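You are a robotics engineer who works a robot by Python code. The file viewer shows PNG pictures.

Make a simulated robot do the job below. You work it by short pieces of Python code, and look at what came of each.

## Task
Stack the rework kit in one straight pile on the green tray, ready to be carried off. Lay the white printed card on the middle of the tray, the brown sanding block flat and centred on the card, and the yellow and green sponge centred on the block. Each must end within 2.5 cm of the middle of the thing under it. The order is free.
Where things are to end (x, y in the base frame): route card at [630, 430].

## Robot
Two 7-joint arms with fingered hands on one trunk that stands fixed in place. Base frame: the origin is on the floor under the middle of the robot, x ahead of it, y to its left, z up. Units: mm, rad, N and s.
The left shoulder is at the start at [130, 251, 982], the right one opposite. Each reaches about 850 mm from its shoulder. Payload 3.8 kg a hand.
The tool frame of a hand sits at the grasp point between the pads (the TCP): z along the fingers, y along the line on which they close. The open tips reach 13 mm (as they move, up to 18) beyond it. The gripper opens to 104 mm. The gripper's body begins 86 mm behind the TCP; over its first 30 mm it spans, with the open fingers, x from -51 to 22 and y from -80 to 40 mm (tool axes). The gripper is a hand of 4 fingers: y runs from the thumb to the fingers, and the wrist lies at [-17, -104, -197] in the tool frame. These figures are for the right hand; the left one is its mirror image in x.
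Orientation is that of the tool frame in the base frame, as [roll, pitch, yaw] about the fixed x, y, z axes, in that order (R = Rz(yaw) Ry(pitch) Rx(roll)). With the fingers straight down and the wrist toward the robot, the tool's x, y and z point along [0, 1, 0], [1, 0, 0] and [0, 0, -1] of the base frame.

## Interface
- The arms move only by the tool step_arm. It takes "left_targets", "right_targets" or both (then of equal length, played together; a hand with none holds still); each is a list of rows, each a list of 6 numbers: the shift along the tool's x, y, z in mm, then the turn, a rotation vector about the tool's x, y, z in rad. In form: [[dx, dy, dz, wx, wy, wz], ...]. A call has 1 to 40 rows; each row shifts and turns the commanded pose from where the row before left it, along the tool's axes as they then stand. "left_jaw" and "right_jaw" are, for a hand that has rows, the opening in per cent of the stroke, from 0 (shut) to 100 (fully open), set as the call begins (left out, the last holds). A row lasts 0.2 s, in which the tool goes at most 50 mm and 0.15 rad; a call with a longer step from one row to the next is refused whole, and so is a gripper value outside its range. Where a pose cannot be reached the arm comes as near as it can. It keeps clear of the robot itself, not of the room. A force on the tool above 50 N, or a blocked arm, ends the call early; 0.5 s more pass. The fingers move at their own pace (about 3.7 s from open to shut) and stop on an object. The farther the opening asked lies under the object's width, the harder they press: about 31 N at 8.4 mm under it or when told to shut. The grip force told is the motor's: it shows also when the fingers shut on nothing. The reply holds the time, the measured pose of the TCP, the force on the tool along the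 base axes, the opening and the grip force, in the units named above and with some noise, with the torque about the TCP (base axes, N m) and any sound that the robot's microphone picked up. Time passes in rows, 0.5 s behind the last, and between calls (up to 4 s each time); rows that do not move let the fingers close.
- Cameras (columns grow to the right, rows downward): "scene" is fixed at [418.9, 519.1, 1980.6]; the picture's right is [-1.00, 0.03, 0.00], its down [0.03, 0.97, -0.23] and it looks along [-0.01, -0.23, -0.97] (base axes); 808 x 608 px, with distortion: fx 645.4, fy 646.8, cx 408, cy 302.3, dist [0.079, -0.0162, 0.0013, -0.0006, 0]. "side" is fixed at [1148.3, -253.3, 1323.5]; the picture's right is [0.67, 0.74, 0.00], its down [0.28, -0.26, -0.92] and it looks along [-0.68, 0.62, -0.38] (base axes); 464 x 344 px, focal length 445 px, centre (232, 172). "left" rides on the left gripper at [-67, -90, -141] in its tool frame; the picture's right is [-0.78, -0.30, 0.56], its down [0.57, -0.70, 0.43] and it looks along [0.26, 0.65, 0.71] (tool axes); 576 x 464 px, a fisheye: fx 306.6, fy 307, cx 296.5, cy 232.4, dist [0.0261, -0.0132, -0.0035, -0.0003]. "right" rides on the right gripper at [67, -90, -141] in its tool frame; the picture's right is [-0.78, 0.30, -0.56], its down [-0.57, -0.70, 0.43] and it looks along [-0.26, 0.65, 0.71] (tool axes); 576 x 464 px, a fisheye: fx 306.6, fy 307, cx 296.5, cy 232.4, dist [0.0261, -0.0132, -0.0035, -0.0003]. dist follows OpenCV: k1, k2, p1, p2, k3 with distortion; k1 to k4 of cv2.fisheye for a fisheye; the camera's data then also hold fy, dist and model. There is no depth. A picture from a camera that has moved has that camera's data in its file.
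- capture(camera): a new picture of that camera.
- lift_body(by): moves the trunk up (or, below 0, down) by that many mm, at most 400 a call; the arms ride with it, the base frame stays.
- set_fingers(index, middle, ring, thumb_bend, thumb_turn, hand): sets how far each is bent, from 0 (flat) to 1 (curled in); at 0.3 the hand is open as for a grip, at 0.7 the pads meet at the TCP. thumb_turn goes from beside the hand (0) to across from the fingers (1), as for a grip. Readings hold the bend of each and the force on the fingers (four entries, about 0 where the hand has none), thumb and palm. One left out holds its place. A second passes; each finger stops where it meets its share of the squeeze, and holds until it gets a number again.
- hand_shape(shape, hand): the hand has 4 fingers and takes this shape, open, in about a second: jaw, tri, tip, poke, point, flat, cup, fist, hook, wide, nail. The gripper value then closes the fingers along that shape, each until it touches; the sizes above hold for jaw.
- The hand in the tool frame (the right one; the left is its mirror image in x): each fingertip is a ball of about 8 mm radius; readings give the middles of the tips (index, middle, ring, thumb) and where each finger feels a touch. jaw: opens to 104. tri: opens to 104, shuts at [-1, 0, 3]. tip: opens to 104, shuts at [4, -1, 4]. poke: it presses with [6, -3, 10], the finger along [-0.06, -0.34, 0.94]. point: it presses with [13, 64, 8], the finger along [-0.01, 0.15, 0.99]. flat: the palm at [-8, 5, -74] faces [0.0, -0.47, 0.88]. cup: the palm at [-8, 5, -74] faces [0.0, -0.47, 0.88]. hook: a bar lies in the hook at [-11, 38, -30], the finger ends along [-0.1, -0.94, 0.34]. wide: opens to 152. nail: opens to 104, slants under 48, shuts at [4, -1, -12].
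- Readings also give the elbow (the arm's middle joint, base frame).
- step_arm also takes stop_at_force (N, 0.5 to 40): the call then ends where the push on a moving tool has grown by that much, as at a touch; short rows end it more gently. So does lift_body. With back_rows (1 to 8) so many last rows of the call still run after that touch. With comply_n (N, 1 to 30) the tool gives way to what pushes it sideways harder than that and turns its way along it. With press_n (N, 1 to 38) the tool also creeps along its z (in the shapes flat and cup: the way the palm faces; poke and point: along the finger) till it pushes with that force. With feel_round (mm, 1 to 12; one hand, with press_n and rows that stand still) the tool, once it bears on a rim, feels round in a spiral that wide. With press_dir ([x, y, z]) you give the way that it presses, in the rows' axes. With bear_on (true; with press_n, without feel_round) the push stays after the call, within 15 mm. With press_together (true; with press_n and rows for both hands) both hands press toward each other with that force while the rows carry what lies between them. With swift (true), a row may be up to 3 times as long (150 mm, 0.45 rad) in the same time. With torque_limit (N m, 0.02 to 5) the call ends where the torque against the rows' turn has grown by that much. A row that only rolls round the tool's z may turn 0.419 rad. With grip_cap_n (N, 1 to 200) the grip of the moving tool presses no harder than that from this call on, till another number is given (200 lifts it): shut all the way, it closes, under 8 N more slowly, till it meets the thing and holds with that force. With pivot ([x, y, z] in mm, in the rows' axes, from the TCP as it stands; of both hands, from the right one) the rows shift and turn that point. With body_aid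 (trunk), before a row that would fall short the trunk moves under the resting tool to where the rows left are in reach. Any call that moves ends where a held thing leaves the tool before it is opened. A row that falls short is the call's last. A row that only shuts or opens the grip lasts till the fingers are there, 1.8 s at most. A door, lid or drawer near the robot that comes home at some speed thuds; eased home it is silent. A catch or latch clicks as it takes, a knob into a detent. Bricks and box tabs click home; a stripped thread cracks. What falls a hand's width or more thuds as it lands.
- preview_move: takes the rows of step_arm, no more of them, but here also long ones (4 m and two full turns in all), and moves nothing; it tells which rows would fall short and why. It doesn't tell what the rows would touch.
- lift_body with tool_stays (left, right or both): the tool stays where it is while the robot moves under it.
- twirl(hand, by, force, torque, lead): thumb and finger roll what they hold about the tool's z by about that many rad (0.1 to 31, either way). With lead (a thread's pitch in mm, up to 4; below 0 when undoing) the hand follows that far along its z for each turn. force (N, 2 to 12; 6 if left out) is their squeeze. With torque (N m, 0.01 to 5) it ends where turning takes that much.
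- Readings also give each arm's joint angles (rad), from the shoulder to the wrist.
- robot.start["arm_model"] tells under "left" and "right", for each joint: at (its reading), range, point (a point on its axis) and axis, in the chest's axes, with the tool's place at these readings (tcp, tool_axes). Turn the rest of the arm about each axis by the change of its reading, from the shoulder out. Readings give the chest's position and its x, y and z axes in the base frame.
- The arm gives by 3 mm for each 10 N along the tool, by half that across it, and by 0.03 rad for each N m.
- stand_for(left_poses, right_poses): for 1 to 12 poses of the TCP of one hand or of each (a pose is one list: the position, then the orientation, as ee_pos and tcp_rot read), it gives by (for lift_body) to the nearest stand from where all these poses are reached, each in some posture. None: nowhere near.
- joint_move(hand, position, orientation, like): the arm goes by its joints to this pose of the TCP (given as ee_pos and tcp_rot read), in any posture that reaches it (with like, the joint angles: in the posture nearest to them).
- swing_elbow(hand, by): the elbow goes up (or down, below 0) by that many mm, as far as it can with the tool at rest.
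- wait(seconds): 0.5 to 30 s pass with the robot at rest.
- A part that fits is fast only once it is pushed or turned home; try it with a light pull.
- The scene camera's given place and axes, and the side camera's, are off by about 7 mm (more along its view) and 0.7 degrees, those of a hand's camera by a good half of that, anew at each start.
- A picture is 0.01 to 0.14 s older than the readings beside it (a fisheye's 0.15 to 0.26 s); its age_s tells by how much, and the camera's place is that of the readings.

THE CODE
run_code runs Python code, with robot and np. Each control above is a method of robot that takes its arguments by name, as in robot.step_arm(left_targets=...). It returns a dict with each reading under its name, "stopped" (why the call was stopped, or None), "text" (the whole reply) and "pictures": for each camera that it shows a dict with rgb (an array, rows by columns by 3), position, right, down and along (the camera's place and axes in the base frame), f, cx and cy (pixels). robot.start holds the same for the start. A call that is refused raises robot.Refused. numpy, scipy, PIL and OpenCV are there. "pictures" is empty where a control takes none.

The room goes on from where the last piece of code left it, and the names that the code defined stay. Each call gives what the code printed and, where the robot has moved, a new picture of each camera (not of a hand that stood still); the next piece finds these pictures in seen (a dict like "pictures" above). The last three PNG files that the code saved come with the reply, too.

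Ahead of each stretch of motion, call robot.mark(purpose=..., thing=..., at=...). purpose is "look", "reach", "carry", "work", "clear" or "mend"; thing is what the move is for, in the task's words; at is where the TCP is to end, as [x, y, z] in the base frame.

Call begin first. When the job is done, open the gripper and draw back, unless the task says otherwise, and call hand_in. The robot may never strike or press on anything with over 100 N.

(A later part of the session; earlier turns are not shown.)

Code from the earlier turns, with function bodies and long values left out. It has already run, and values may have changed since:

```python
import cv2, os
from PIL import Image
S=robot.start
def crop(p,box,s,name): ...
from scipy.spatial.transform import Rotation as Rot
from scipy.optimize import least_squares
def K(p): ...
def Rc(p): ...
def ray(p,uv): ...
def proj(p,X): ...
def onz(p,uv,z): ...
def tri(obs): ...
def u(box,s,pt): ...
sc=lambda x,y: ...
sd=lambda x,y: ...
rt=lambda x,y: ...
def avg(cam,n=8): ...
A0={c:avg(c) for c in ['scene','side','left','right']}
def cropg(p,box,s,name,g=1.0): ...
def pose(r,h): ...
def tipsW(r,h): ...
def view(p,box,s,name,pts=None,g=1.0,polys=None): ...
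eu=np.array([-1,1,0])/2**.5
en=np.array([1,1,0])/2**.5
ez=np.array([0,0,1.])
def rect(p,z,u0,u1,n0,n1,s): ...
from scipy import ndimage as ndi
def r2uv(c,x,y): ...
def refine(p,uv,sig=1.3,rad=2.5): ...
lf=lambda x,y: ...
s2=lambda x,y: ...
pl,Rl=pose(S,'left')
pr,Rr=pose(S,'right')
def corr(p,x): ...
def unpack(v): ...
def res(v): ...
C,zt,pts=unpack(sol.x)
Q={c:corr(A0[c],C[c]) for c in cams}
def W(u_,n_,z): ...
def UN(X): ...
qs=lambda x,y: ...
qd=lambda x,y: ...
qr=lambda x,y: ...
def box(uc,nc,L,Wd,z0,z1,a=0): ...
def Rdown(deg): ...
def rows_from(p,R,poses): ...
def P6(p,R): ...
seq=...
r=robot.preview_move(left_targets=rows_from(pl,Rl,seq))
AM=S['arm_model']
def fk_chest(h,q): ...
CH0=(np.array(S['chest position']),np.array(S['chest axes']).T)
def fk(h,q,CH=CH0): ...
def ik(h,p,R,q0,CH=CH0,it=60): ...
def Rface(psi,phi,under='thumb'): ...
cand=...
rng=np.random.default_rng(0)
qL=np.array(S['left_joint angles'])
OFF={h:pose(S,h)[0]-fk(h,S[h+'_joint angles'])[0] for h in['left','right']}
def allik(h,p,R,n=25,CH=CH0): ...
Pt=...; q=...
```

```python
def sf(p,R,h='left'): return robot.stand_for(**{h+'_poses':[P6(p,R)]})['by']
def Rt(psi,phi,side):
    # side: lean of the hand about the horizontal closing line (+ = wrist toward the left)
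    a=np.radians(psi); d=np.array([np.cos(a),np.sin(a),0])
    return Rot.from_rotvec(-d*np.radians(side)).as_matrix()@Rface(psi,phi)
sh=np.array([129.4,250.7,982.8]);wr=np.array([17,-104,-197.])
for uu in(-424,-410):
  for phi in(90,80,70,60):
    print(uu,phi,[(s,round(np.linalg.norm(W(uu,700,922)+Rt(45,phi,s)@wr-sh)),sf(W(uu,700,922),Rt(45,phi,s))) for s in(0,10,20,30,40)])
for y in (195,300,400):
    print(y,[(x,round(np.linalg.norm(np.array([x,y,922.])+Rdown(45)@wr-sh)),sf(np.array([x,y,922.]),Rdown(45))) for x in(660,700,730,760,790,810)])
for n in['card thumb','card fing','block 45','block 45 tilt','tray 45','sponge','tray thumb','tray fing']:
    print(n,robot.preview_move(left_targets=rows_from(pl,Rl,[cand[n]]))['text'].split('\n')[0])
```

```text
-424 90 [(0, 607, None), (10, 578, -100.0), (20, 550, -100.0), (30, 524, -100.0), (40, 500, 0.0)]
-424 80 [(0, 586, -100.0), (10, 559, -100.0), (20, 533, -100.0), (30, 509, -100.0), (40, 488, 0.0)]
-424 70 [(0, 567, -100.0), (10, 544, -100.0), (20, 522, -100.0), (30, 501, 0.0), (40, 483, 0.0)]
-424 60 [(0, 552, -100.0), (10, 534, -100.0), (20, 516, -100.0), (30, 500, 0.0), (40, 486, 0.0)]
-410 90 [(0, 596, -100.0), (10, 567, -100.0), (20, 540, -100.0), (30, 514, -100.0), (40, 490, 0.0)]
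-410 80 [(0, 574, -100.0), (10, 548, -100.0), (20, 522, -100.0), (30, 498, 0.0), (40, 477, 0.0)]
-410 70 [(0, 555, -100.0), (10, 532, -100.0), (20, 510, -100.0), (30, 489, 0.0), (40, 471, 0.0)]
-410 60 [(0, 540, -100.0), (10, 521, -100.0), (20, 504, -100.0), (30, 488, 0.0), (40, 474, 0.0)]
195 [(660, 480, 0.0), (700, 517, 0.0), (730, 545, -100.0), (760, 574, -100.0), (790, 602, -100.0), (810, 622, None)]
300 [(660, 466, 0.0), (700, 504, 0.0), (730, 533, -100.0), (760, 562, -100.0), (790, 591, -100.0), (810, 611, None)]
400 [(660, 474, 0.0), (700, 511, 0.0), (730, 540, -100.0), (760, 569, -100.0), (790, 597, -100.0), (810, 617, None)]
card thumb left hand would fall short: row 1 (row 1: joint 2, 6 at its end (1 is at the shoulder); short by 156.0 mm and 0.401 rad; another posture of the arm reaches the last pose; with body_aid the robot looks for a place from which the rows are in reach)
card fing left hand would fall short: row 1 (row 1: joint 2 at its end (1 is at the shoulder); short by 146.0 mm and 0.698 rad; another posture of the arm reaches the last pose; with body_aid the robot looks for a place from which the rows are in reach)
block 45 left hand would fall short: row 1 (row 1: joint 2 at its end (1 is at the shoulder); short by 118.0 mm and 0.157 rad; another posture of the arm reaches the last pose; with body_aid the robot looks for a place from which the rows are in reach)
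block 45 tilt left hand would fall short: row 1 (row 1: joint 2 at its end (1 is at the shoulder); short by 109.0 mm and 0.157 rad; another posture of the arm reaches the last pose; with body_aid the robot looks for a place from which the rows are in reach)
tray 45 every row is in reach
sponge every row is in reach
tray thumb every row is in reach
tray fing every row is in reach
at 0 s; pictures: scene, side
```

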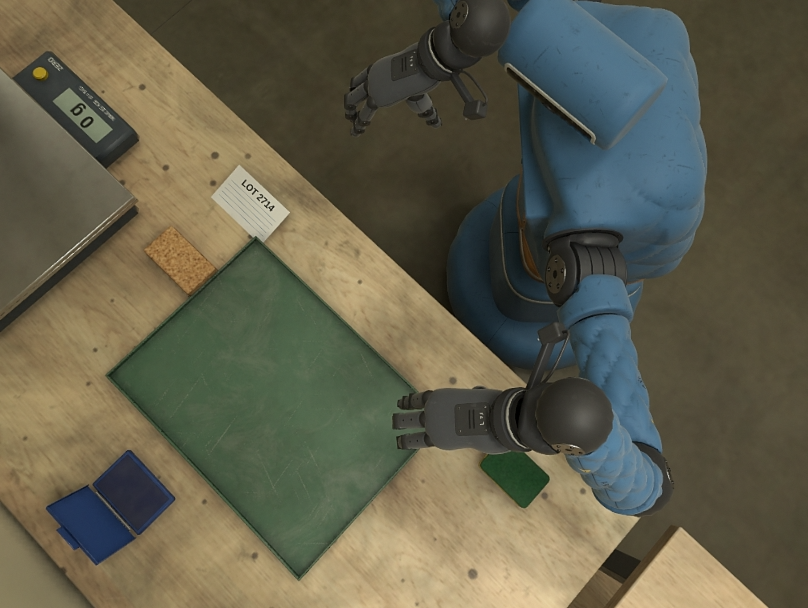

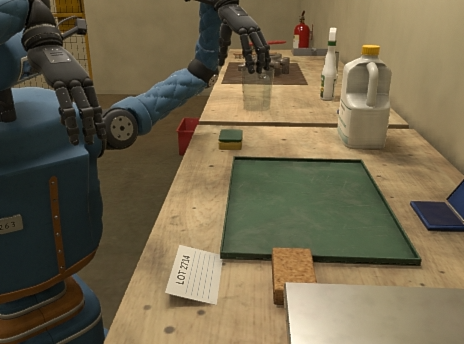

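```python
def jfit(a,b,dx):
    f=lambda X:np.r_[proj(Q['scene'],pr+Rr@(X+[dx,0,0]))[0]-u((330,10),7,a),proj(Q['side'],pr+Rr@X)[0]-u((20,80),6,b)]
    s=least_squares(f,np.array([0,50,-30.])); return s.x.round(1),s.fun.round(1)
print('midPIP',jfit((142,677),(405,200),10));print('midDIP',jfit((146,745),(416,313),9));print('midMCP',jfit((272,535),(328,28),0));print('ixMCP',jfit((297,650),(405,15),0))
for tgt,Rg in [((400,-230,840),Rdown(0)),((380,-260,830),Rdown(20)),((380,-260,900),Rface(10,60))]:
    t=np.array(tgt,float)
    print(tgt,robot.preview_move(right_targets=rows_from(pr,Rr,[(t,Rg)]))['text'].split('\n')[0])
# left joint path
pre=(W(-385,480,960),Rface(45,48,'f'))
for q0 in ([2.4,.15,-1.9,1.4,1.7,-1.6,-1.2],[2.7,.1,-2.3,1.4,2.0,-1.4,-1.2]):
    q1,e=ik('left',pre[0]-OFF['left'],pre[1],q0);print(q1,e)
    for s in np.linspace(0,1,9):
        p,R,Pt,_=fk('left',qL+(q1-qL)*s); print('  ',p.round(),'el',Pt[3].round(),round(Pt[3]@en),'wr',Pt[5].round(),R[:,2].round(2))
```

```text
midPIP (array([-10.9,  63.6, -40.6]), array([-0.4,  0.8, -0.9, -0.3]))
midDIP (array([-12.2,  65.3, -10.1]), array([-0.3,  0.6, -0.7, -0.2]))
midMCP (array([-10.1,  33.6, -80. ]), array([ 0.4, -0.8,  1. ,  0.4]))
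ixMCP (array([ 13.9,  29. , -79.4]), array([ 0.5, -0.9,  1.2,  0.4]))
(400, -230, 840) right hand would fall short: row 1 (row 1: joint 4 at its end (1 is at the shoulder); short by 133.0 mm and 0.0 rad; the last pose is in reach with the trunk moved by 200.0 mm; with body_aid the robot looks for a place from which the rows are in reach)
(380, -260, 830) right hand would fall short: row 1 (row 1: joint 4 at its end (1 is at the shoulder); short by 175.0 mm and 0.157 rad; the last pose is in reach with the trunk moved by 150.0 mm; with body_aid the robot looks for a place from which the rows are in reach)
(380, -260, 900) right hand would fall short: row 1 (row 1: the arm would meet the robot's body; short by 265.0 mm and 0.401 rad; the last pose is in reach with the trunk moved by 250.0 mm; with body_aid the robot looks for a place from which the rows are in reach)
[ 2.378  0.12  -1.731  1.199  1.99  -1.694 -1.303] 1.8060502281187745e-05
   [ 361.  471. 1150.] el [ 120.  556. 1090.] 478 wr [ 256.  487. 1347.] [ 0.  0. -1.]
   [ 387.  505. 1083.] el [ 137.  572. 1022.] 502 wr [ 296.  572. 1276.] [-0.04 -0.16 -0.99]
   [ 436.  494. 1019.] el [182. 570. 967.] 532 wr [ 367.  605. 1200.] [-0.09 -0.26 -0.96]
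   [495. 437. 974.] el [246. 549. 936.] 562 wr [ 459.  577. 1144.] [-0.14 -0.29 -0.95]
   [546. 349. 953.] el [316. 511. 935.] 585 wr [ 547.  493. 1123.] [-0.16 -0.22 -0.96]
   [577. 249. 949.] el [377. 459. 963.] 591 wr [ 606.  371. 1133.] [-0.11 -0.09 -0.99]
   [589. 158. 950.] el [ 417.  397. 1013.] 575 wr [ 625.  236. 1156.] [ 0.03  0.1  -1.  ]
   [594.  95. 952.] el [ 430.  329. 1075.] 536 wr [ 610.  112. 1173.] [ 0.24  0.29 -0.93]
   [607.  65. 964.] el [ 414.  260. 1136.] 477 wr [ 580.   15. 1180.] [ 0.47  0.47 -0.74]
[ 2.576  0.052 -2.073  1.199  2.3   -1.505 -1.425] 5.749298030004003e-05
   [ 361.  471. 1150.] el [ 120.  556. 1090.] 478 wr [ 256.  487. 1347.] [ 0.  0. -1.]
   [ 391.  498. 1080.] el [ 139.  572. 1019.] 503 wr [ 302.  574. 1270.] [-0.05 -0.18 -0.98]
   [ 444.  473. 1018.] el [189. 568. 964.] 536 wr [ 382.  600. 1190.] [-0.1  -0.31 -0.95]
   [504. 400. 980.] el [259. 544. 938.] 568 wr [ 481.  556. 1138.] [-0.15 -0.34 -0.93]
   [548. 297. 966.] el [331. 502. 947.] 589 wr [ 567.  454. 1124.] [-0.17 -0.28 -0.94]
   [566. 190. 962.] el [388. 445. 988.] 589 wr [ 615.  320. 1137.] [-0.12 -0.14 -0.98]
   [569. 106. 955.] el [ 419.  379. 1050.] 564 wr [ 621.  186. 1156.] [ 0.01  0.05 -1.  ]
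   [578.  63. 947.] el [ 417.  310. 1120.] 514 wr [ 602.   81. 1168.] [ 0.23  0.27 -0.94]
   [607.  65. 964.] el [ 385.  242. 1182.] 443 wr [ 580.   15. 1180.] [ 0.47  0.47 -0.74]
at 0 s; pictures: scene, side
```

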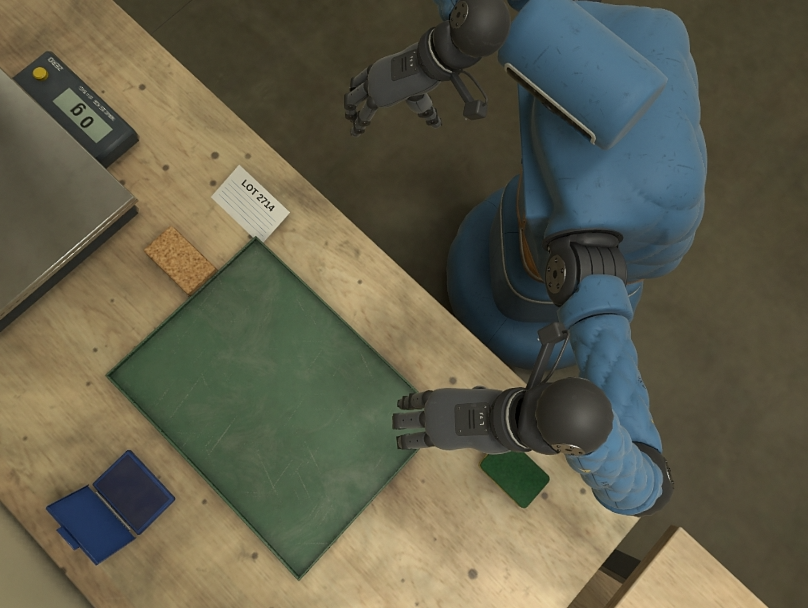

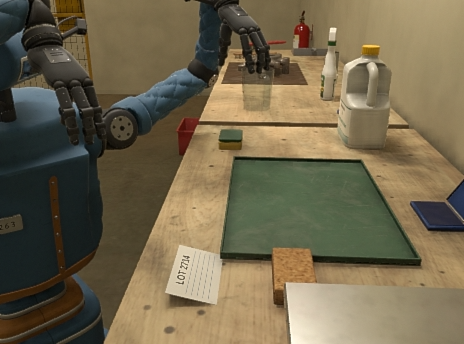

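```python
for zr in (1250,1330,1400,1480):
    pr_=P6(np.array([330,-251.,zr]),Rface(0,60))
    b0=robot.stand_for(right_poses=[pr_])['by']
    print(zr,b0,[(x,robot.stand_for(right_poses=[pr_],left_poses=[P6(np.array([x,300,922.]),Rdown(45))])['by']) for x in (560,600,630,660,690,720)])
for tgt,Rg in [((470,-230,870),Rdown(0)),((480,-250,850),Rdown(10)),((500,-220,850),Rdown(20)),((450,-330,860),Rdown(20)),((520,-200,900),Rface(20,70)),((430,-230,1000),Rdown(0))]:
    t=np.array(tgt,float)
    print(tgt,robot.preview_move(right_targets=rows_from(pr,Rr,[(t,Rg)]))['text'].split('\n')[0])
view(A0['right'],(0,0,576,464),2,'a.png',np.array([[500,-220,850.],[500,-220,0],[480,-250,850],[600,-250,850]]),0.6)
```

```text
1250 0.0 [(560, 0.0), (600, 0.0), (630, 0.0), (660, 0.0), (690, 0.0), (720, -100.0)]
1330 0.0 [(560, 0.0), (600, 0.0), (630, 0.0), (660, 0.0), (690, 0.0), (720, 0.0)]
1400 100.0 [(560, 100.0), (600, 100.0), (630, 100.0), (660, 100.0), (690, 100.0), (720, 100.0)]
1480 200.0 [(560, 200.0), (600, 200.0), (630, 200.0), (660, 100.0), (690, 100.0), (720, 100.0)]
(470, -230, 870) every row is in reach
(480, -250, 850) every row is in reach
(500, -220, 850) every row is in reach
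(450, -330, 860) every row is in reach
(520, -200, 900) every row is in reach
(430, -230, 1000) every row is in reach
at 0 s; pictures: scene, side, a.png
```

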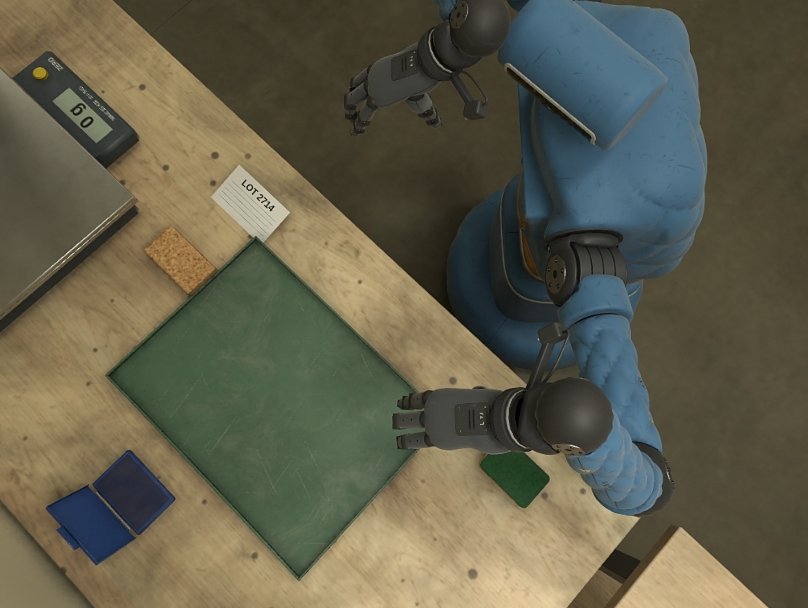

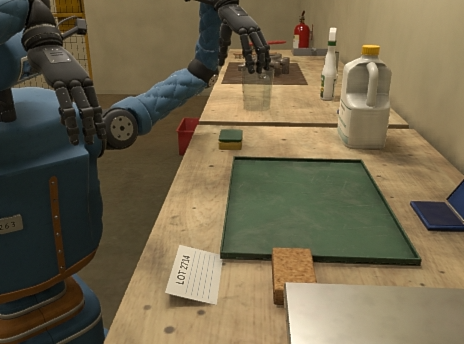

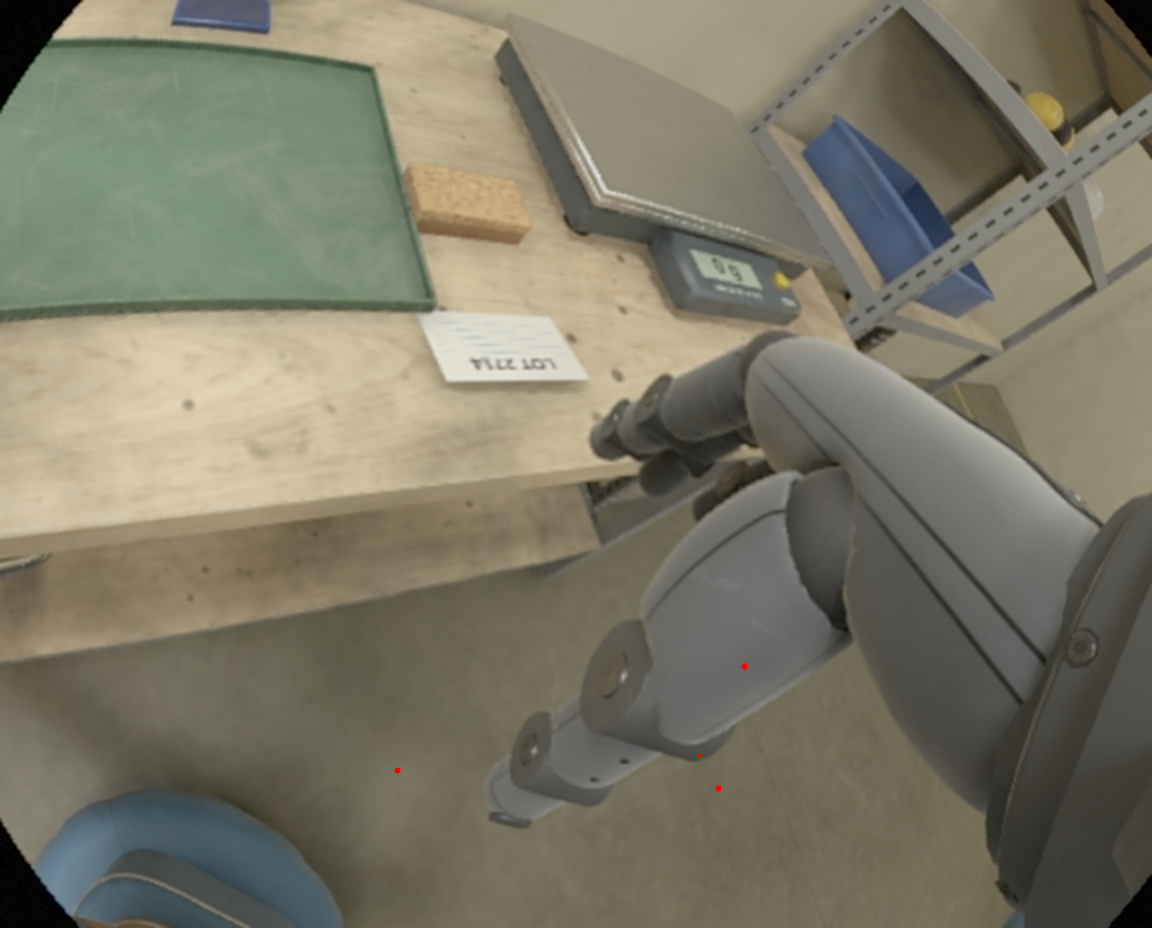

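```python
from scipy.spatial.transform import Slerp
CMD={'left':(pl.copy(),Rdown(0)),'right':(pr.copy(),Rdown(0))}
LAST=S
def path(start,wps,v=40,w=.12,blend=.08,ease=True):
    ps=[start]+list(wps)
    seg=[max(np.linalg.norm(b[0]-a[0])/v,Rot.from_matrix(a[1].T@b[1]).magnitude()/w,1e-3) for a,b in zip(ps,ps[1:])]
    T=np.r_[0,np.cumsum(seg)]; M=801; t=np.linspace(0,T[-1],M)
    X=np.c_[[np.interp(t,T,[p[0][k] for p in ps]) for k in range(3)]].T
    q=Slerp(T,Rot.from_matrix([p[1] for p in ps]))(np.clip(t,0,T[-1])).as_quat()
    for i in range(1,M):
        if q[i]@q[i-1]<0:q[i]*=-1
    Y=np.c_[X,q]
    if len(wps)>1 and blend>0:
        k=max(1,int(blend*M)); Z=np.pad(Y,((k,k),(0,0)),mode='reflect',reflect_type='odd')
        Y=ndi.uniform_filter1d(Z,2*k+1,axis=0)[k:-k]
    n=int(np.ceil(T[-1]+(1.5 if ease else 0))); wt=np.ones(n)
    if ease and n>=5: wt[[0,-1]]=.4;wt[[1,-2]]=.85
    elif ease and n>=3: wt[[0,-1]]=.5
    s=np.cumsum(wt)/wt.sum(); out=[]
    for si in s:
        y=np.array([np.interp(si*T[-1],t,Y[:,k]) for k in range(7)]); out.append((y[:3],Rot.from_quat(y[3:]).as_matrix()))
    return out
def show(r,h='left'):
    p,R=pose(r,h)
    print('stopped',r['stopped'],'| t',r.get('clock'),'| UN',UN(p),'err',(p-CMD[h][0]).round(1),Rot.from_matrix(R@CMD[h][1].T).as_rotvec().round(3),'| F',r[h+'_ft_force'],'| open',r[h+'_opening'],r[h+'_finger_force'],r[h+'_finger forces'])
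    print('  q',r[h+'_joint angles'],'elbow',r[h+'_elbow'],'chest',r['chest position'],'tips',r[h+'_fingertips'])
    ex={k:v for k,v in r.items() if k not in S}
    if ex: print('  ',ex)
def go(h,wps,v=40,w=.12,blend=.08,ease=True,check=True,hold=0,**kw):
    global LAST
    ps=path(CMD[h],wps,v,w,blend,ease); rows=rows_from(*CMD[h],ps)+[[0.]*6]*hold
    if check:
        t=robot.preview_move(**{h+'_targets':rows})['text'].split('\n')[0]
        if 'every row' not in t: print('NOT MOVED',t); return None
    r=robot.step_arm(**{h+'_targets':rows},**kw); CMD[h]=ps[-1]; LAST=r; print(len(rows),'rows'); show(r,h)
    if r['stopped']: CMD[h]=pose(r,h)
    return r
def mark(pu,th,at): robot.mark(purpose=pu,thing=th,at=[float(round(x,1)) for x in at])
park=(np.array([590,-170,880.]),Rface(50,60))
mark('clear','route card (right hand out of the left arm\'s way)',park[0])
r=go('right',[(np.array([510,-110,1020.]),Rface(25,75)),park],blend=.25)
```

```text
11 rows
stopped None | t 3.6 | UN [-540.6  296.1  878.3] err [ 1.6 -2.9 -1.7] [-0.008 -0.005 -0.014] | F [0.2, 0.4, -0.3] | open 103.7 0.1 [0.0, 0.0, 0.0, 0.1, 0.0, 0.0]
  q [2.265, 1.183, -1.995, 2.114, -1.595, 0.283, -3.018] elbow [267.8, -540.6, 1032.1] chest [113.0, -0.8, 989.9] tips [[12.4, 58.8, 3.3], [-10.2, 60.0, 4.8], [-35.0, 60.2, 0.3], [0.4, -60.2, 1.1]]
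   {"right joints allow a turn about the tool's z of": [0.0, 0.0]}
at 4 s; pictures: scene, right, side
```

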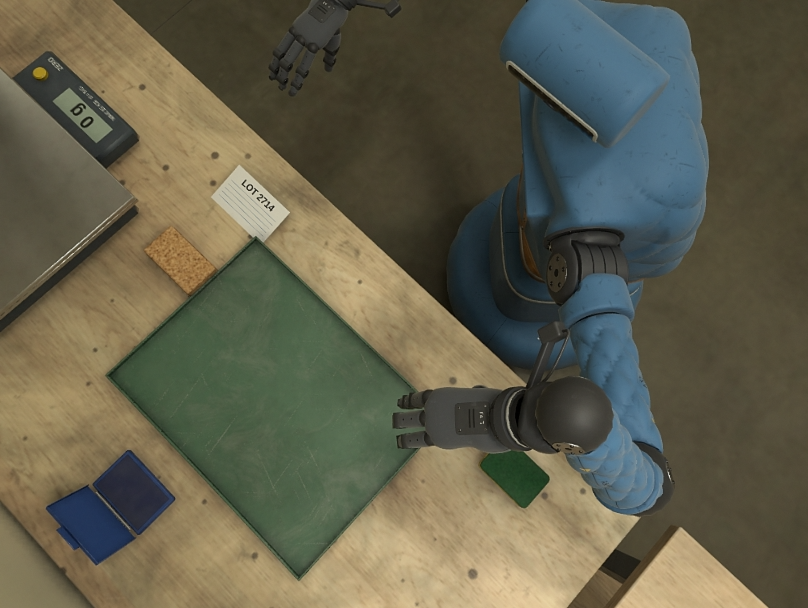

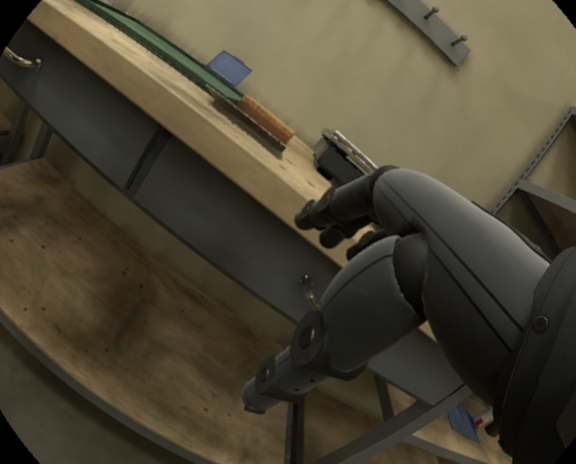

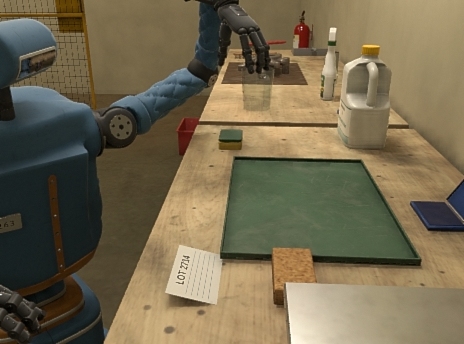

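```python
def cam(c,n=4): return corr(avg(c,n),C[c])
def lookat(p,X,half,asp=.5,npx=1200,g=.6,name=None,pts=None,polys=None):
    o=np.array(p['position']);a=X-o;D=np.linalg.norm(a);a/=D; rr=np.cross(a,ez);rr/=np.linalg.norm(rr);dn=np.cross(a,rr)
    s=npx/(2*half); U,V=np.meshgrid((np.arange(npx)-npx/2)/s,(np.arange(int(npx*asp))-npx*asp/2)/s)
    uv=proj(p,(X+U[...,None]*rr+V[...,None]*dn).reshape(-1,3)).reshape(U.shape+(2,)).astype(np.float32)
    src=(255*((p['rgbf'] if 'rgbf' in p else p['rgb'])/255.)**g).astype(np.uint8)
    im=cv2.remap(src,uv[...,0],uv[...,1],cv2.INTER_LANCZOS4)
    def f(Y):
        Y=np.atleast_2d(Y)-o; k=D/(Y@a); return np.c_[Y@rr*k*s+npx/2,Y@dn*k*s+npx*asp/2]
    if pts is not None:
        for q in f(pts): cv2.circle(im,(int(round(q[0])),int(round(q[1]))),3,(255,0,0),-1)
    for pl_ in polys or []: cv2.polylines(im,[f(np.array(pl_)).round().astype(np.int32)],True,(255,0,255),1,cv2.LINE_AA)
    if name: Image.fromarray(im).save(name)
    return im
R1=cam('right',10)
cardp=np.array([pts['A'],pts['B'],pts['B']+pts['C']-pts['A'],pts['C']])
lookat(R1,W(-419,540,910),110,name='a.png',g=.5)
lookat(R1,W(-419,540,910),110,name='b.png',g=.5,pts=cardp);
```

```text
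at 4 s; pictures: a.png, b.png
```

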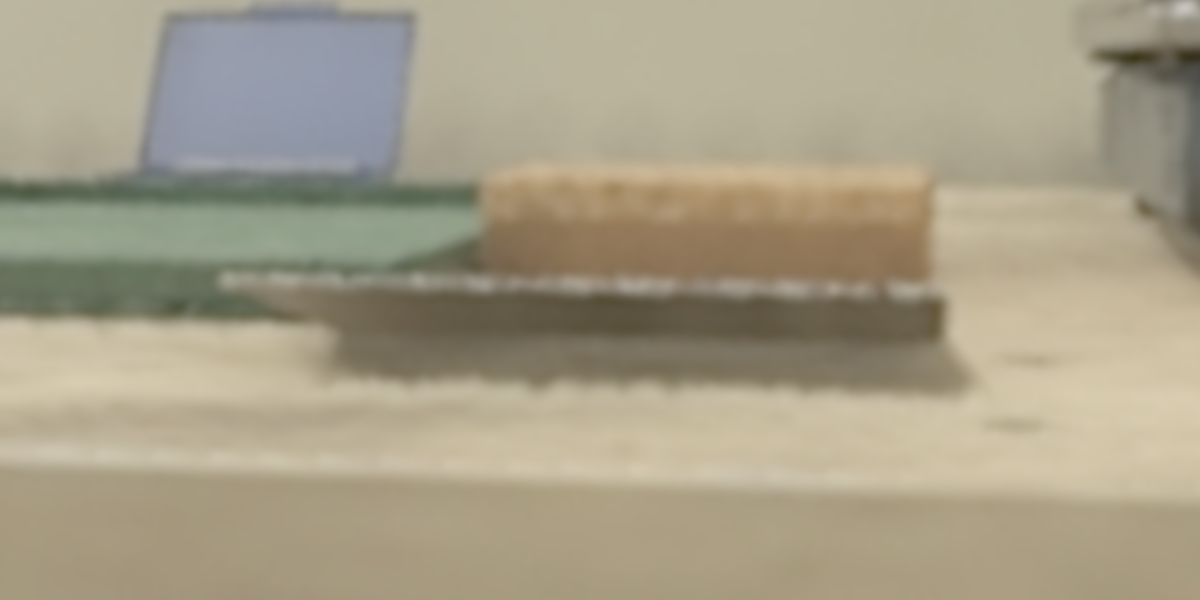

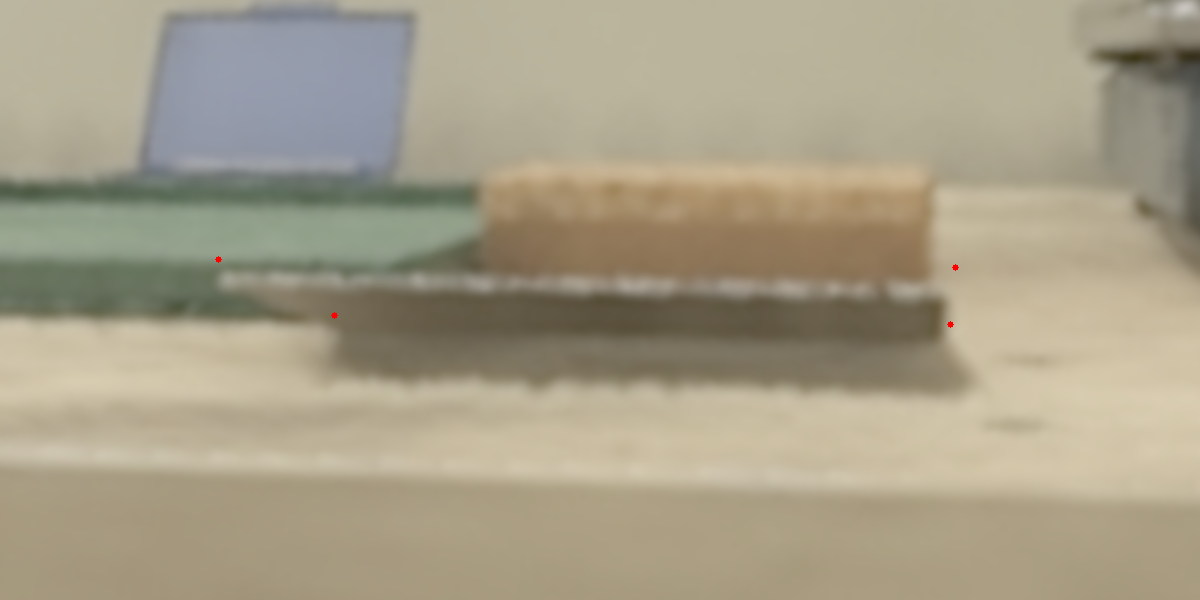

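```python
S1=cam('side',6);Sc1=cam('scene',6)
i1=view(Q['side'],(150,235,240,320),7,None,None,0.8,[cardp]);i2=view(S1,(150,235,240,320),7,None,None,0.8,[cardp])
i3=view(Q['scene'],(205,158,295,243),7,None,None,0.8,[cardp]);i4=view(Sc1,(205,158,295,243),7,None,None,0.8,[cardp])
Image.fromarray(np.vstack([np.hstack([i1,i2]),np.hstack([i3,i4])])).save('a.png')
c=robot.capture(camera='right');print(c['text']);print(c.keys())
print(c['pictures']['right']['position'],c['pictures']['right']['along']);p_,R_=pose(r,'right');print(p_+R_@[67,-90,-141],R_@[-.26,.65,.71])
view(Sc1,(250,0,410,110),7,'b.png',tipsW(r,'right'),0.6);
```

```text
taken
dict_keys(['stopped', 'text', 'taken', 'pictures'])
[ 442.9 -240.5  951.3] [ 0.801  0.522 -0.292]
[ 443.478 -240.787  955.249] [ 0.798  0.522 -0.29 ]
at 4 s; pictures: a.png, b.png
```

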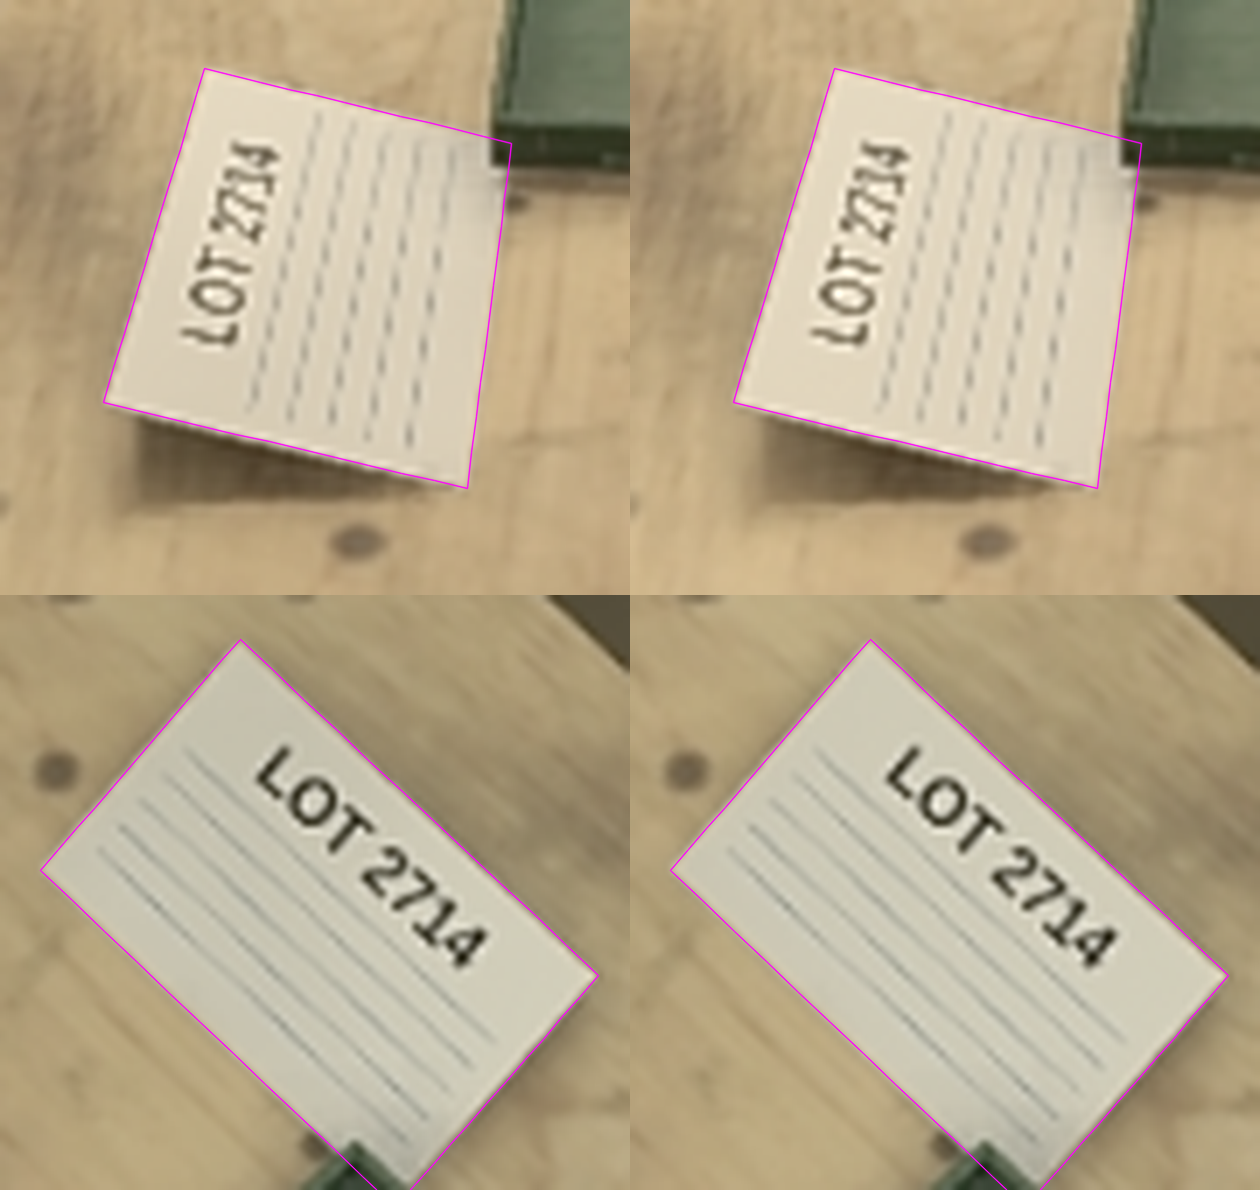

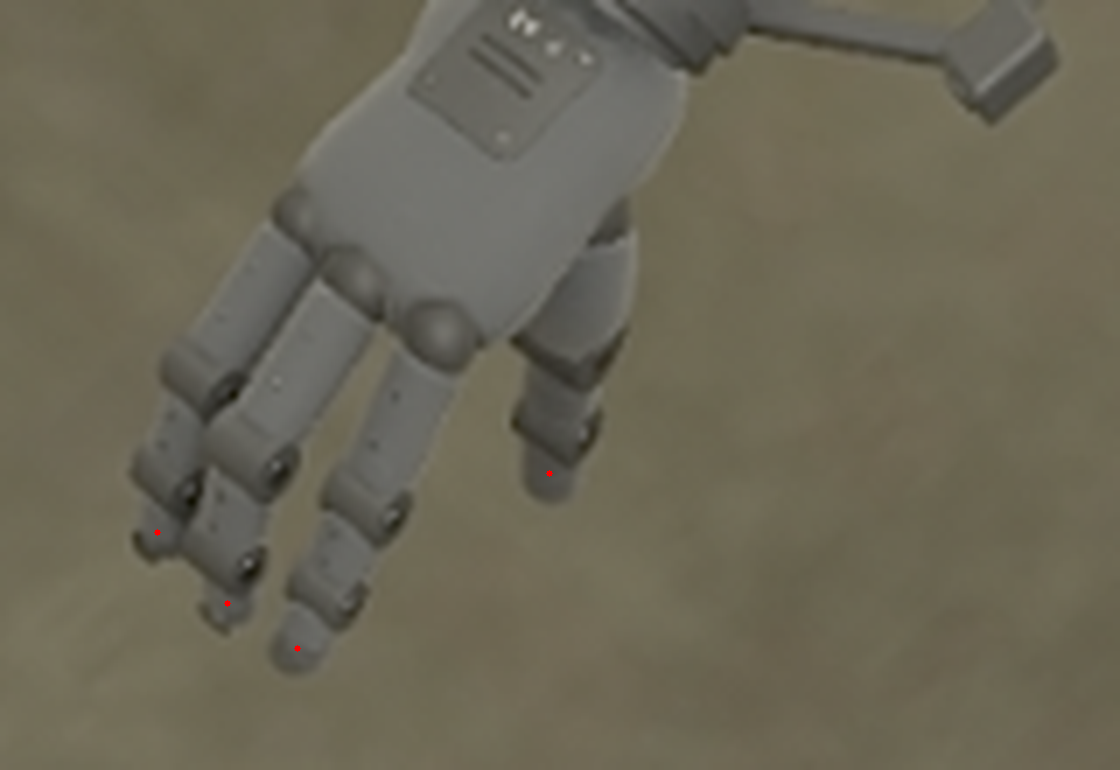

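```python
def dbox(X,lo,hi):
    Y=np.c_[X@eu,X@en,X[:,2]]; return np.linalg.norm(np.maximum(0,np.maximum(np.array(lo)-Y,Y-np.array(hi))),axis=1).min()
def clear(q,CH=CH0):
    p,R,Pt,_=fk('left',q,CH); X=np.r_[np.linspace(Pt[1],Pt[3],8),np.linspace(Pt[3],Pt[5],8)]
    return dbox(X,(-1200,448,700),(400,1200,901)),dbox(X,(160,537,900),(258,604,933))
for via in [(np.array([520,330,1120.]),Rdown(-50)),(np.array([480,400,1140.]),Rdown(-40)),(np.array([450,420,1140.]),Rdown(-40)),(np.array([480,380,1060.]),Rdown(-50)),(np.array([500,340,1040.]),Rdown(-60))]:
  for q0 in([2.9,1.2,-1.6,1.7,1.9,-1.7,-.4],[2.9,1.2,-2.0,1.7,1.9,-1.4,-.4],[2.6,1.2,-1.3,1.7,1.9,-1.7,-.4]):
    q1,e=ik('left',via[0]-OFF['left'],via[1],q0)
    cl=np.array([clear(qL+(q1-qL)*s) for s in np.linspace(0,1,21)])
    tp=np.array([fk('left',qL+(q1-qL)*s)[0] for s in np.linspace(0,1,21)])
    print(via[0],q1.round(2),round(e,3),'clear',cl.min(0).round(),'dev',np.linalg.norm(tp-np.linspace(tp[0],tp[-1],21),axis=1).max().round(),'el',fk('left',q1)[2][3].round())
```

```text
[ 520.  330. 1120.] [ 2.72  1.04 -1.66  1.46  2.18 -1.63 -0.25] 0.0 clear [92. 65.] dev 92.0 el [ 256.  513. 1124.]
[ 520.  330. 1120.] [ 2.9   1.02 -1.93  1.46  2.29 -1.55 -0.31] 0.0 clear [93. 67.] dev 88.0 el [ 237.  510. 1144.]
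[ 520.  330. 1120.] [ 2.52  1.03 -1.36  1.46  2.07 -1.73 -0.19] 0.0 clear [90. 62.] dev 97.0 el [ 278.  512. 1104.]
[ 480.  400. 1140.] [ 2.84  1.15 -1.65  1.44  2.1  -1.78 -0.18] 0.0 clear [97. 75.] dev 85.0 el [ 221.  533. 1112.]
[ 480.  400. 1140.] [ 2.94  1.15 -1.79  1.44  2.14 -1.74 -0.2 ] 0.0 clear [97. 76.] dev 84.0 el [ 212.  532. 1119.]
[ 480.  400. 1140.] [ 2.62  1.14 -1.34  1.44  2.   -1.87 -0.13] 0.0 clear [95. 72.] dev 89.0 el [ 242.  532. 1097.]
[ 450.  420. 1140.] [ 2.88  1.22 -1.63  1.47  2.1  -1.85 -0.18] 0.0 clear [99. 80.] dev 79.0 el [ 204.  543. 1100.]
[ 450.  420. 1140.] [ 2.93  1.22 -1.7   1.47  2.12 -1.83 -0.19] 0.0 clear [99. 81.] dev 79.0 el [ 200.  543. 1103.]
[ 450.  420. 1140.] [ 2.65  1.21 -1.32  1.47  2.03 -1.92 -0.14] 0.0 clear [98. 77.] dev 81.0 el [ 224.  542. 1087.]
[ 480.  380. 1060.] [ 2.72  1.3  -1.68  1.68  2.15 -1.63 -0.29] 0.0 clear [98. 79.] dev 67.0 el [ 208.  553. 1068.]
[ 480.  380. 1060.] [ 2.94  1.28 -1.95  1.68  2.21 -1.57 -0.33] 0.001 clear [98. 80.] dev 65.0 el [ 196.  552. 1082.]
[ 480.  380. 1060.] [ 2.47  1.29 -1.37  1.68  2.09 -1.69 -0.25] 0.001 clear [97. 75.] dev 68.0 el [ 222.  553. 1053.]
[ 500.  340. 1040.] [ 2.63  1.22 -1.69  1.69  2.22 -1.54 -0.42] 0.0 clear [95. 72.] dev 71.0 el [ 232.  544. 1075.]
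[ 500.  340. 1040.] [ 2.84  1.2  -1.96  1.69  2.29 -1.48 -0.47] 0.0 clear [96. 74.] dev 68.0 el [ 219.  542. 1094.]
[ 500.  340. 1040.] [ 2.39  1.22 -1.38  1.69  2.15 -1.61 -0.36] 0.0 clear [93. 67.] dev 73.0 el [ 247.  543. 1056.]
at 4 s; pictures: none, as the robot has not moved
```

```python
via=(np.array([480,380,1070.]),Rdown(-50))
mark('reach','route card',W(-419,530,925))
r=robot.joint_move(hand='left',position=[float(v) for v in via[0]],orientation=P6(*via)[3:],like=[2.8,1.28,-1.77,1.66,2.17,-1.62,-.3])
CMD['left']=via; show(r)
if not r['stopped']:
    r=robot.hand_shape(shape='tip',hand='left'); show(r); print(r['text']); LAST=r
```

```text
Traceback (most recent call last):
  File "code18", line 4, in <module>
    r=robot.joint_move(hand='left',position=[float(v) for v in via[0]],orientation=P6(*via)[3:],like=[2.8,1.28,-1.77,1.66,2.17,-1.62,-.3])
Refused: it found no way there; nothing moved
at 4 s; pictures: scene, side
```

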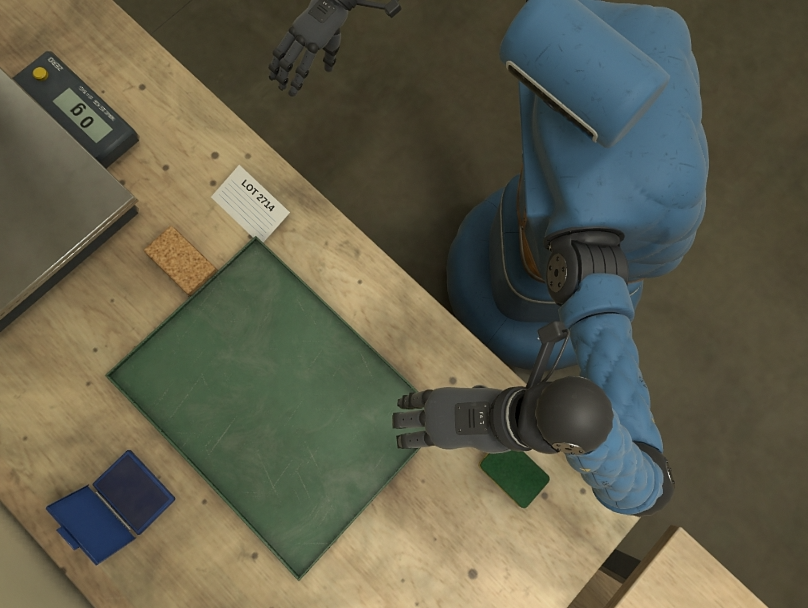

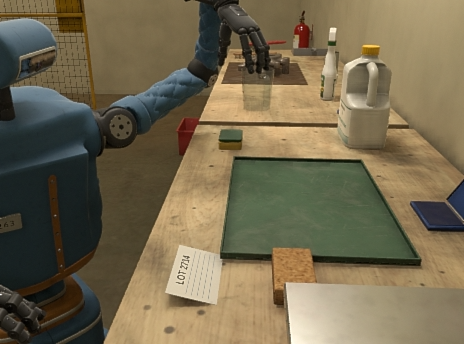

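```python
qL=np.array(LAST['left_joint angles']);CH=(np.array(LAST['chest position']),np.array(LAST['chest axes']).T);print(qL,LAST['left_ee_pos'])
for via in [(np.array([480,380,1070.]),Rdown(-50)),(np.array([480,400,1140.]),Rdown(-40)),(np.array([450,420,1100.]),Rdown(-40)),(np.array([480,380,1020.]),Rdown(-50)),(np.array([500,340,1010.]),Rdown(-60)),(np.array([450,400,1020.]),Rdown(-40))]:
  for q0 in([2.9,1.2,-1.7,1.7,1.9,-1.7,-.4],[2.4,1.2,-1.2,1.7,1.9,-1.7,-.4]):
    q1,e=ik('left',via[0]-OFF['left'],via[1],q0,CH)
    cl=np.array([clear(qL+(q1-qL)*s,CH) for s in np.linspace(0,1,21)])
    tp=np.array([fk('left',qL+(q1-qL)*s,CH)[0] for s in np.linspace(0,1,21)])
    print(via[0],q1.round(2),round(e,3),'clear',cl.min(0).round(),'dev',np.linalg.norm(tp-np.linspace(tp[0],tp[-1],21),axis=1).max().round(),'sink',(min(tp[0,2],tp[-1,2])-tp[:,2].min()).round(),'el',fk('left',q1,CH)[2][3].round())
```

```text
[ 0.574  1.827  0.826  1.716  1.895 -1.96   0.358] [367.1, 472.1, 1146.6]
[ 480.  380. 1070.] [ 2.77  1.28 -1.73  1.65  2.17 -1.63 -0.31] 0.001 clear [101.  82.] dev 66.0 sink 15.0 el [ 207.  549. 1078.]
[ 480.  380. 1070.] [ 2.36  1.27 -1.22  1.65  2.06 -1.74 -0.24] 0.0 clear [98. 75.] dev 69.0 sink 13.0 el [ 232.  548. 1053.]
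[ 480.  400. 1140.] [ 2.87  1.16 -1.71  1.44  2.11 -1.76 -0.2 ] 0.0 clear [100.  78.] dev 82.0 sink 64.0 el [ 216.  531. 1116.]
[ 480.  400. 1140.] [ 2.51  1.14 -1.2   1.44  1.96 -1.9  -0.12] 0.0 clear [97. 72.] dev 88.0 sink 60.0 el [ 250.  529. 1091.]
[ 450.  420. 1100.] [ 2.89  1.33 -1.71  1.61  2.1  -1.77 -0.18] 0.0 clear [103.  88.] dev 66.0 sink 28.0 el [ 188.  554. 1075.]
[ 450.  420. 1100.] [ 2.46  1.31 -1.19  1.61  2.01 -1.87 -0.13] 0.0 clear [101.  82.] dev 67.0 sink 25.0 el [ 212.  553. 1056.]
[ 480.  380. 1020.] [ 2.71  1.38 -1.77  1.79  2.12 -1.54 -0.32] 0.0 clear [101.  84.] dev 57.0 sink 0.0 el [ 192.  559. 1050.]
[ 480.  380. 1020.] [ 2.26  1.37 -1.25  1.79  2.05 -1.62 -0.27] 0.001 clear [99. 77.] dev 58.0 sink 0.0 el [ 209.  559. 1030.]
[ 500.  340. 1010.] [ 2.63  1.28 -1.77  1.76  2.2  -1.47 -0.44] 0.0 clear [98. 76.] dev 62.0 sink 0.0 el [ 220.  548. 1066.]
[ 500.  340. 1010.] [ 2.21  1.27 -1.26  1.76  2.1  -1.58 -0.37] 0.001 clear [95. 68.] dev 66.0 sink 0.0 el [ 241.  548. 1036.]
[ 450.  400. 1020.] [ 2.8   1.49 -1.76  1.89  2.04 -1.6  -0.14] 0.0 clear [100.  89.] dev 53.0 sink 0.0 el [ 166.  567. 1027.]
[ 450.  400. 1020.] [ 2.31  1.49 -1.23  1.89  2.01 -1.64 -0.12] 0.0 clear [101.  86.] dev 48.0 sink 0.0 el [ 174.  567. 1019.]
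at 4 s; pictures: none, as the robot has not moved
```

```python
done=False
for via in [(np.array([480,380,1020.]),Rdown(-50)),(np.array([450,400,1030.]),Rdown(-40)),(np.array([420,400,1040.]),Rdown(-45))]:
  for q0 in([2.6,1.2,-1.5,1.7,1.9,-1.7,-.4],[2.3,1.2,-1.1,1.7,1.9,-1.7,-.4]):
    q1,e=ik('left',via[0]-OFF['left'],via[1],q0,CH)
    try:
        r=robot.joint_move(hand='left',position=[float(v) for v in via[0]],orientation=P6(*via)[3:],like=[float(v) for v in q1]); done=True; break
    except robot.Refused as ex: print(via[0],q1.round(2),ex)
  if done: break
if done: CMD['left']=via; LAST=r; show(r)
```

```text
stopped None | t 9.1 | UN [ -71.   609.1 1019.3] err [ 0.9  0.5 -0.7] [-0.001 -0.003 -0.001] | F [0.1, 0.1, 0.1] | open 103.7 0.1 [0.0, 0.0, 0.1, 0.0, 0.1, 0.1]
  q [1.911, 1.328, -0.824, 1.792, 1.986, -1.703, -0.227] elbow [227.5, 556.5, 1007.8] chest [114.6, 0.0, 988.9] tips [[-11.9, 59.6, 3.1], [10.6, 59.4, 3.8], [35.4, 60.7, -0.4], [0.4, -60.2, 1.5]]
at 9 s; pictures: scene, left, side
```

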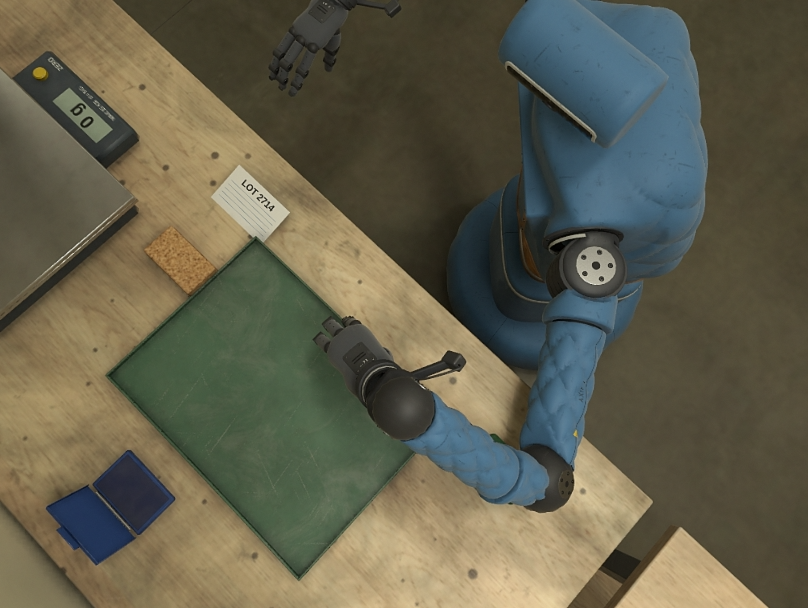

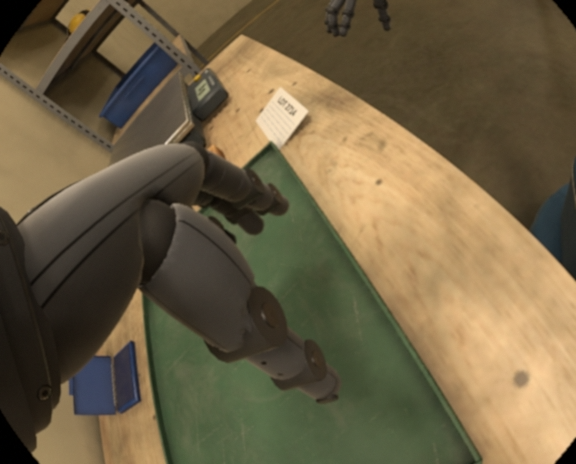

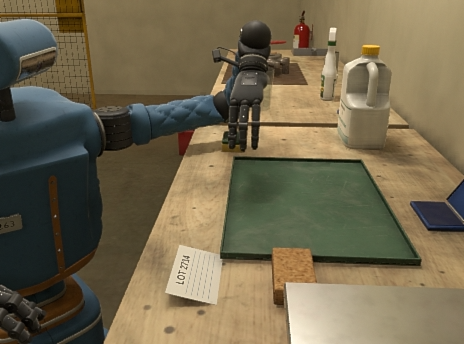

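```python
L1=cam('left',4)
r=robot.hand_shape(shape='tip',hand='left'); show(r); print(r['left_bend']); LAST=r
def sim(wps,q=None,every=3,**kw):
    q=np.array(LAST['left_joint angles']) if q is None else q; CH=(np.array(LAST['chest position']),np.array(LAST['chest axes']).T)
    ps=path(CMD['left'],wps,**kw)
    for i,(p,R) in enumerate(ps):
        q,e=ik('left',p-OFF['left'],R,q,CH)
        if i%every==0 or i==len(ps)-1: print(i,UN(p),q.round(2),round(e,3),'el',fk('left',q,CH)[2][3].round())
    for k in range(1,len(wps)+1): pass
    print(robot.preview_move(left_targets=rows_from(*CMD['left'],wps))['text'].split('\n')[0])
sim([(W(-419,490,960),Rface(45,30,'f')),(W(-419,530,925),Rface(45,30,'f')),(W(-419,520,975),Rface(45,30,'f')),(W(-142,735,975),Rface(45,30,'f')),(W(-142,735,935),Rface(45,30,'f'))],blend=0)
```

```text
stopped None | t 10.0 | UN [ -70.9  609.1 1019.2] err [ 0.8  0.6 -0.8] [-0.001 -0.003 -0.001] | F [0.7, -0.4, -0.2] | open 98.1 0.1 [0.0, 0.0, 0.0, 0.0, 0.0, 0.0]
  q [1.911, 1.328, -0.824, 1.794, 1.986, -1.703, -0.227] elbow [227.5, 556.5, 1007.8] chest [114.5, 0.1, 988.9] tips [[-12.2, 57.8, 3.3], [10.5, -3.2, -44.0], [30.4, -7.2, -50.7], [0.4, -60.2, 1.5]]
[0.32, 0.92, 0.93, 0.3, 0.98]
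0 [ -80.1  604.9 1018.4] [ 1.92  1.29 -0.83  1.79  1.97 -1.73 -0.23] 0.001 el [ 239.  553. 1011.]
3 [-146.7  582.4 1006.9] [ 1.98  1.02 -0.91  1.79  1.85 -1.83 -0.32] 0.0 el [ 315.  512. 1024.]
6 [-216.8  558.6  994.8] [ 2.03  0.74 -1.02  1.72  1.72 -1.91 -0.47] 0.0 el [ 379.  448. 1041.]
9 [-286.9  534.8  982.8] [ 2.07  0.47 -1.16  1.58  1.6  -1.97 -0.68] 0.0 el [ 420.  372. 1058.]
12 [-357.   511.   970.7] [ 2.12  0.21 -1.3   1.38  1.49 -1.98 -0.97] 0.0 el [ 439.  289. 1072.]
15 [-419.   500.2  951.1] [ 2.13 -0.   -1.44  1.15  1.37 -1.93 -1.28] 0.0 el [ 440.  218. 1072.]
18 [-397.5  536.7  975. ] [ 2.16  0.09 -1.42  1.18  1.38 -1.95 -1.35] 0.0 el [ 438.  248. 1083.]
21 [-304.4  609.   975. ] [ 2.15  0.44 -1.4   1.5   1.4  -1.98 -1.38] 0.0 el [ 421.  360. 1073.]
24 [-211.3  681.2  975. ] [ 2.14  0.75 -1.38  1.66  1.39 -1.96 -1.54] 0.0 el [ 374.  448. 1060.]
27 [-142.   735.   950.7] [ 2.1   0.98 -1.39  1.72  1.35 -1.89 -1.7 ] 0.0 el [ 328.  500. 1038.]
28 [-142.  735.  935.] [ 2.08  0.99 -1.4   1.75  1.33 -1.86 -1.69] 0.0 el [ 326.  503. 1032.]
every row is in reach
at 10 s; pictures: scene, left, side
```

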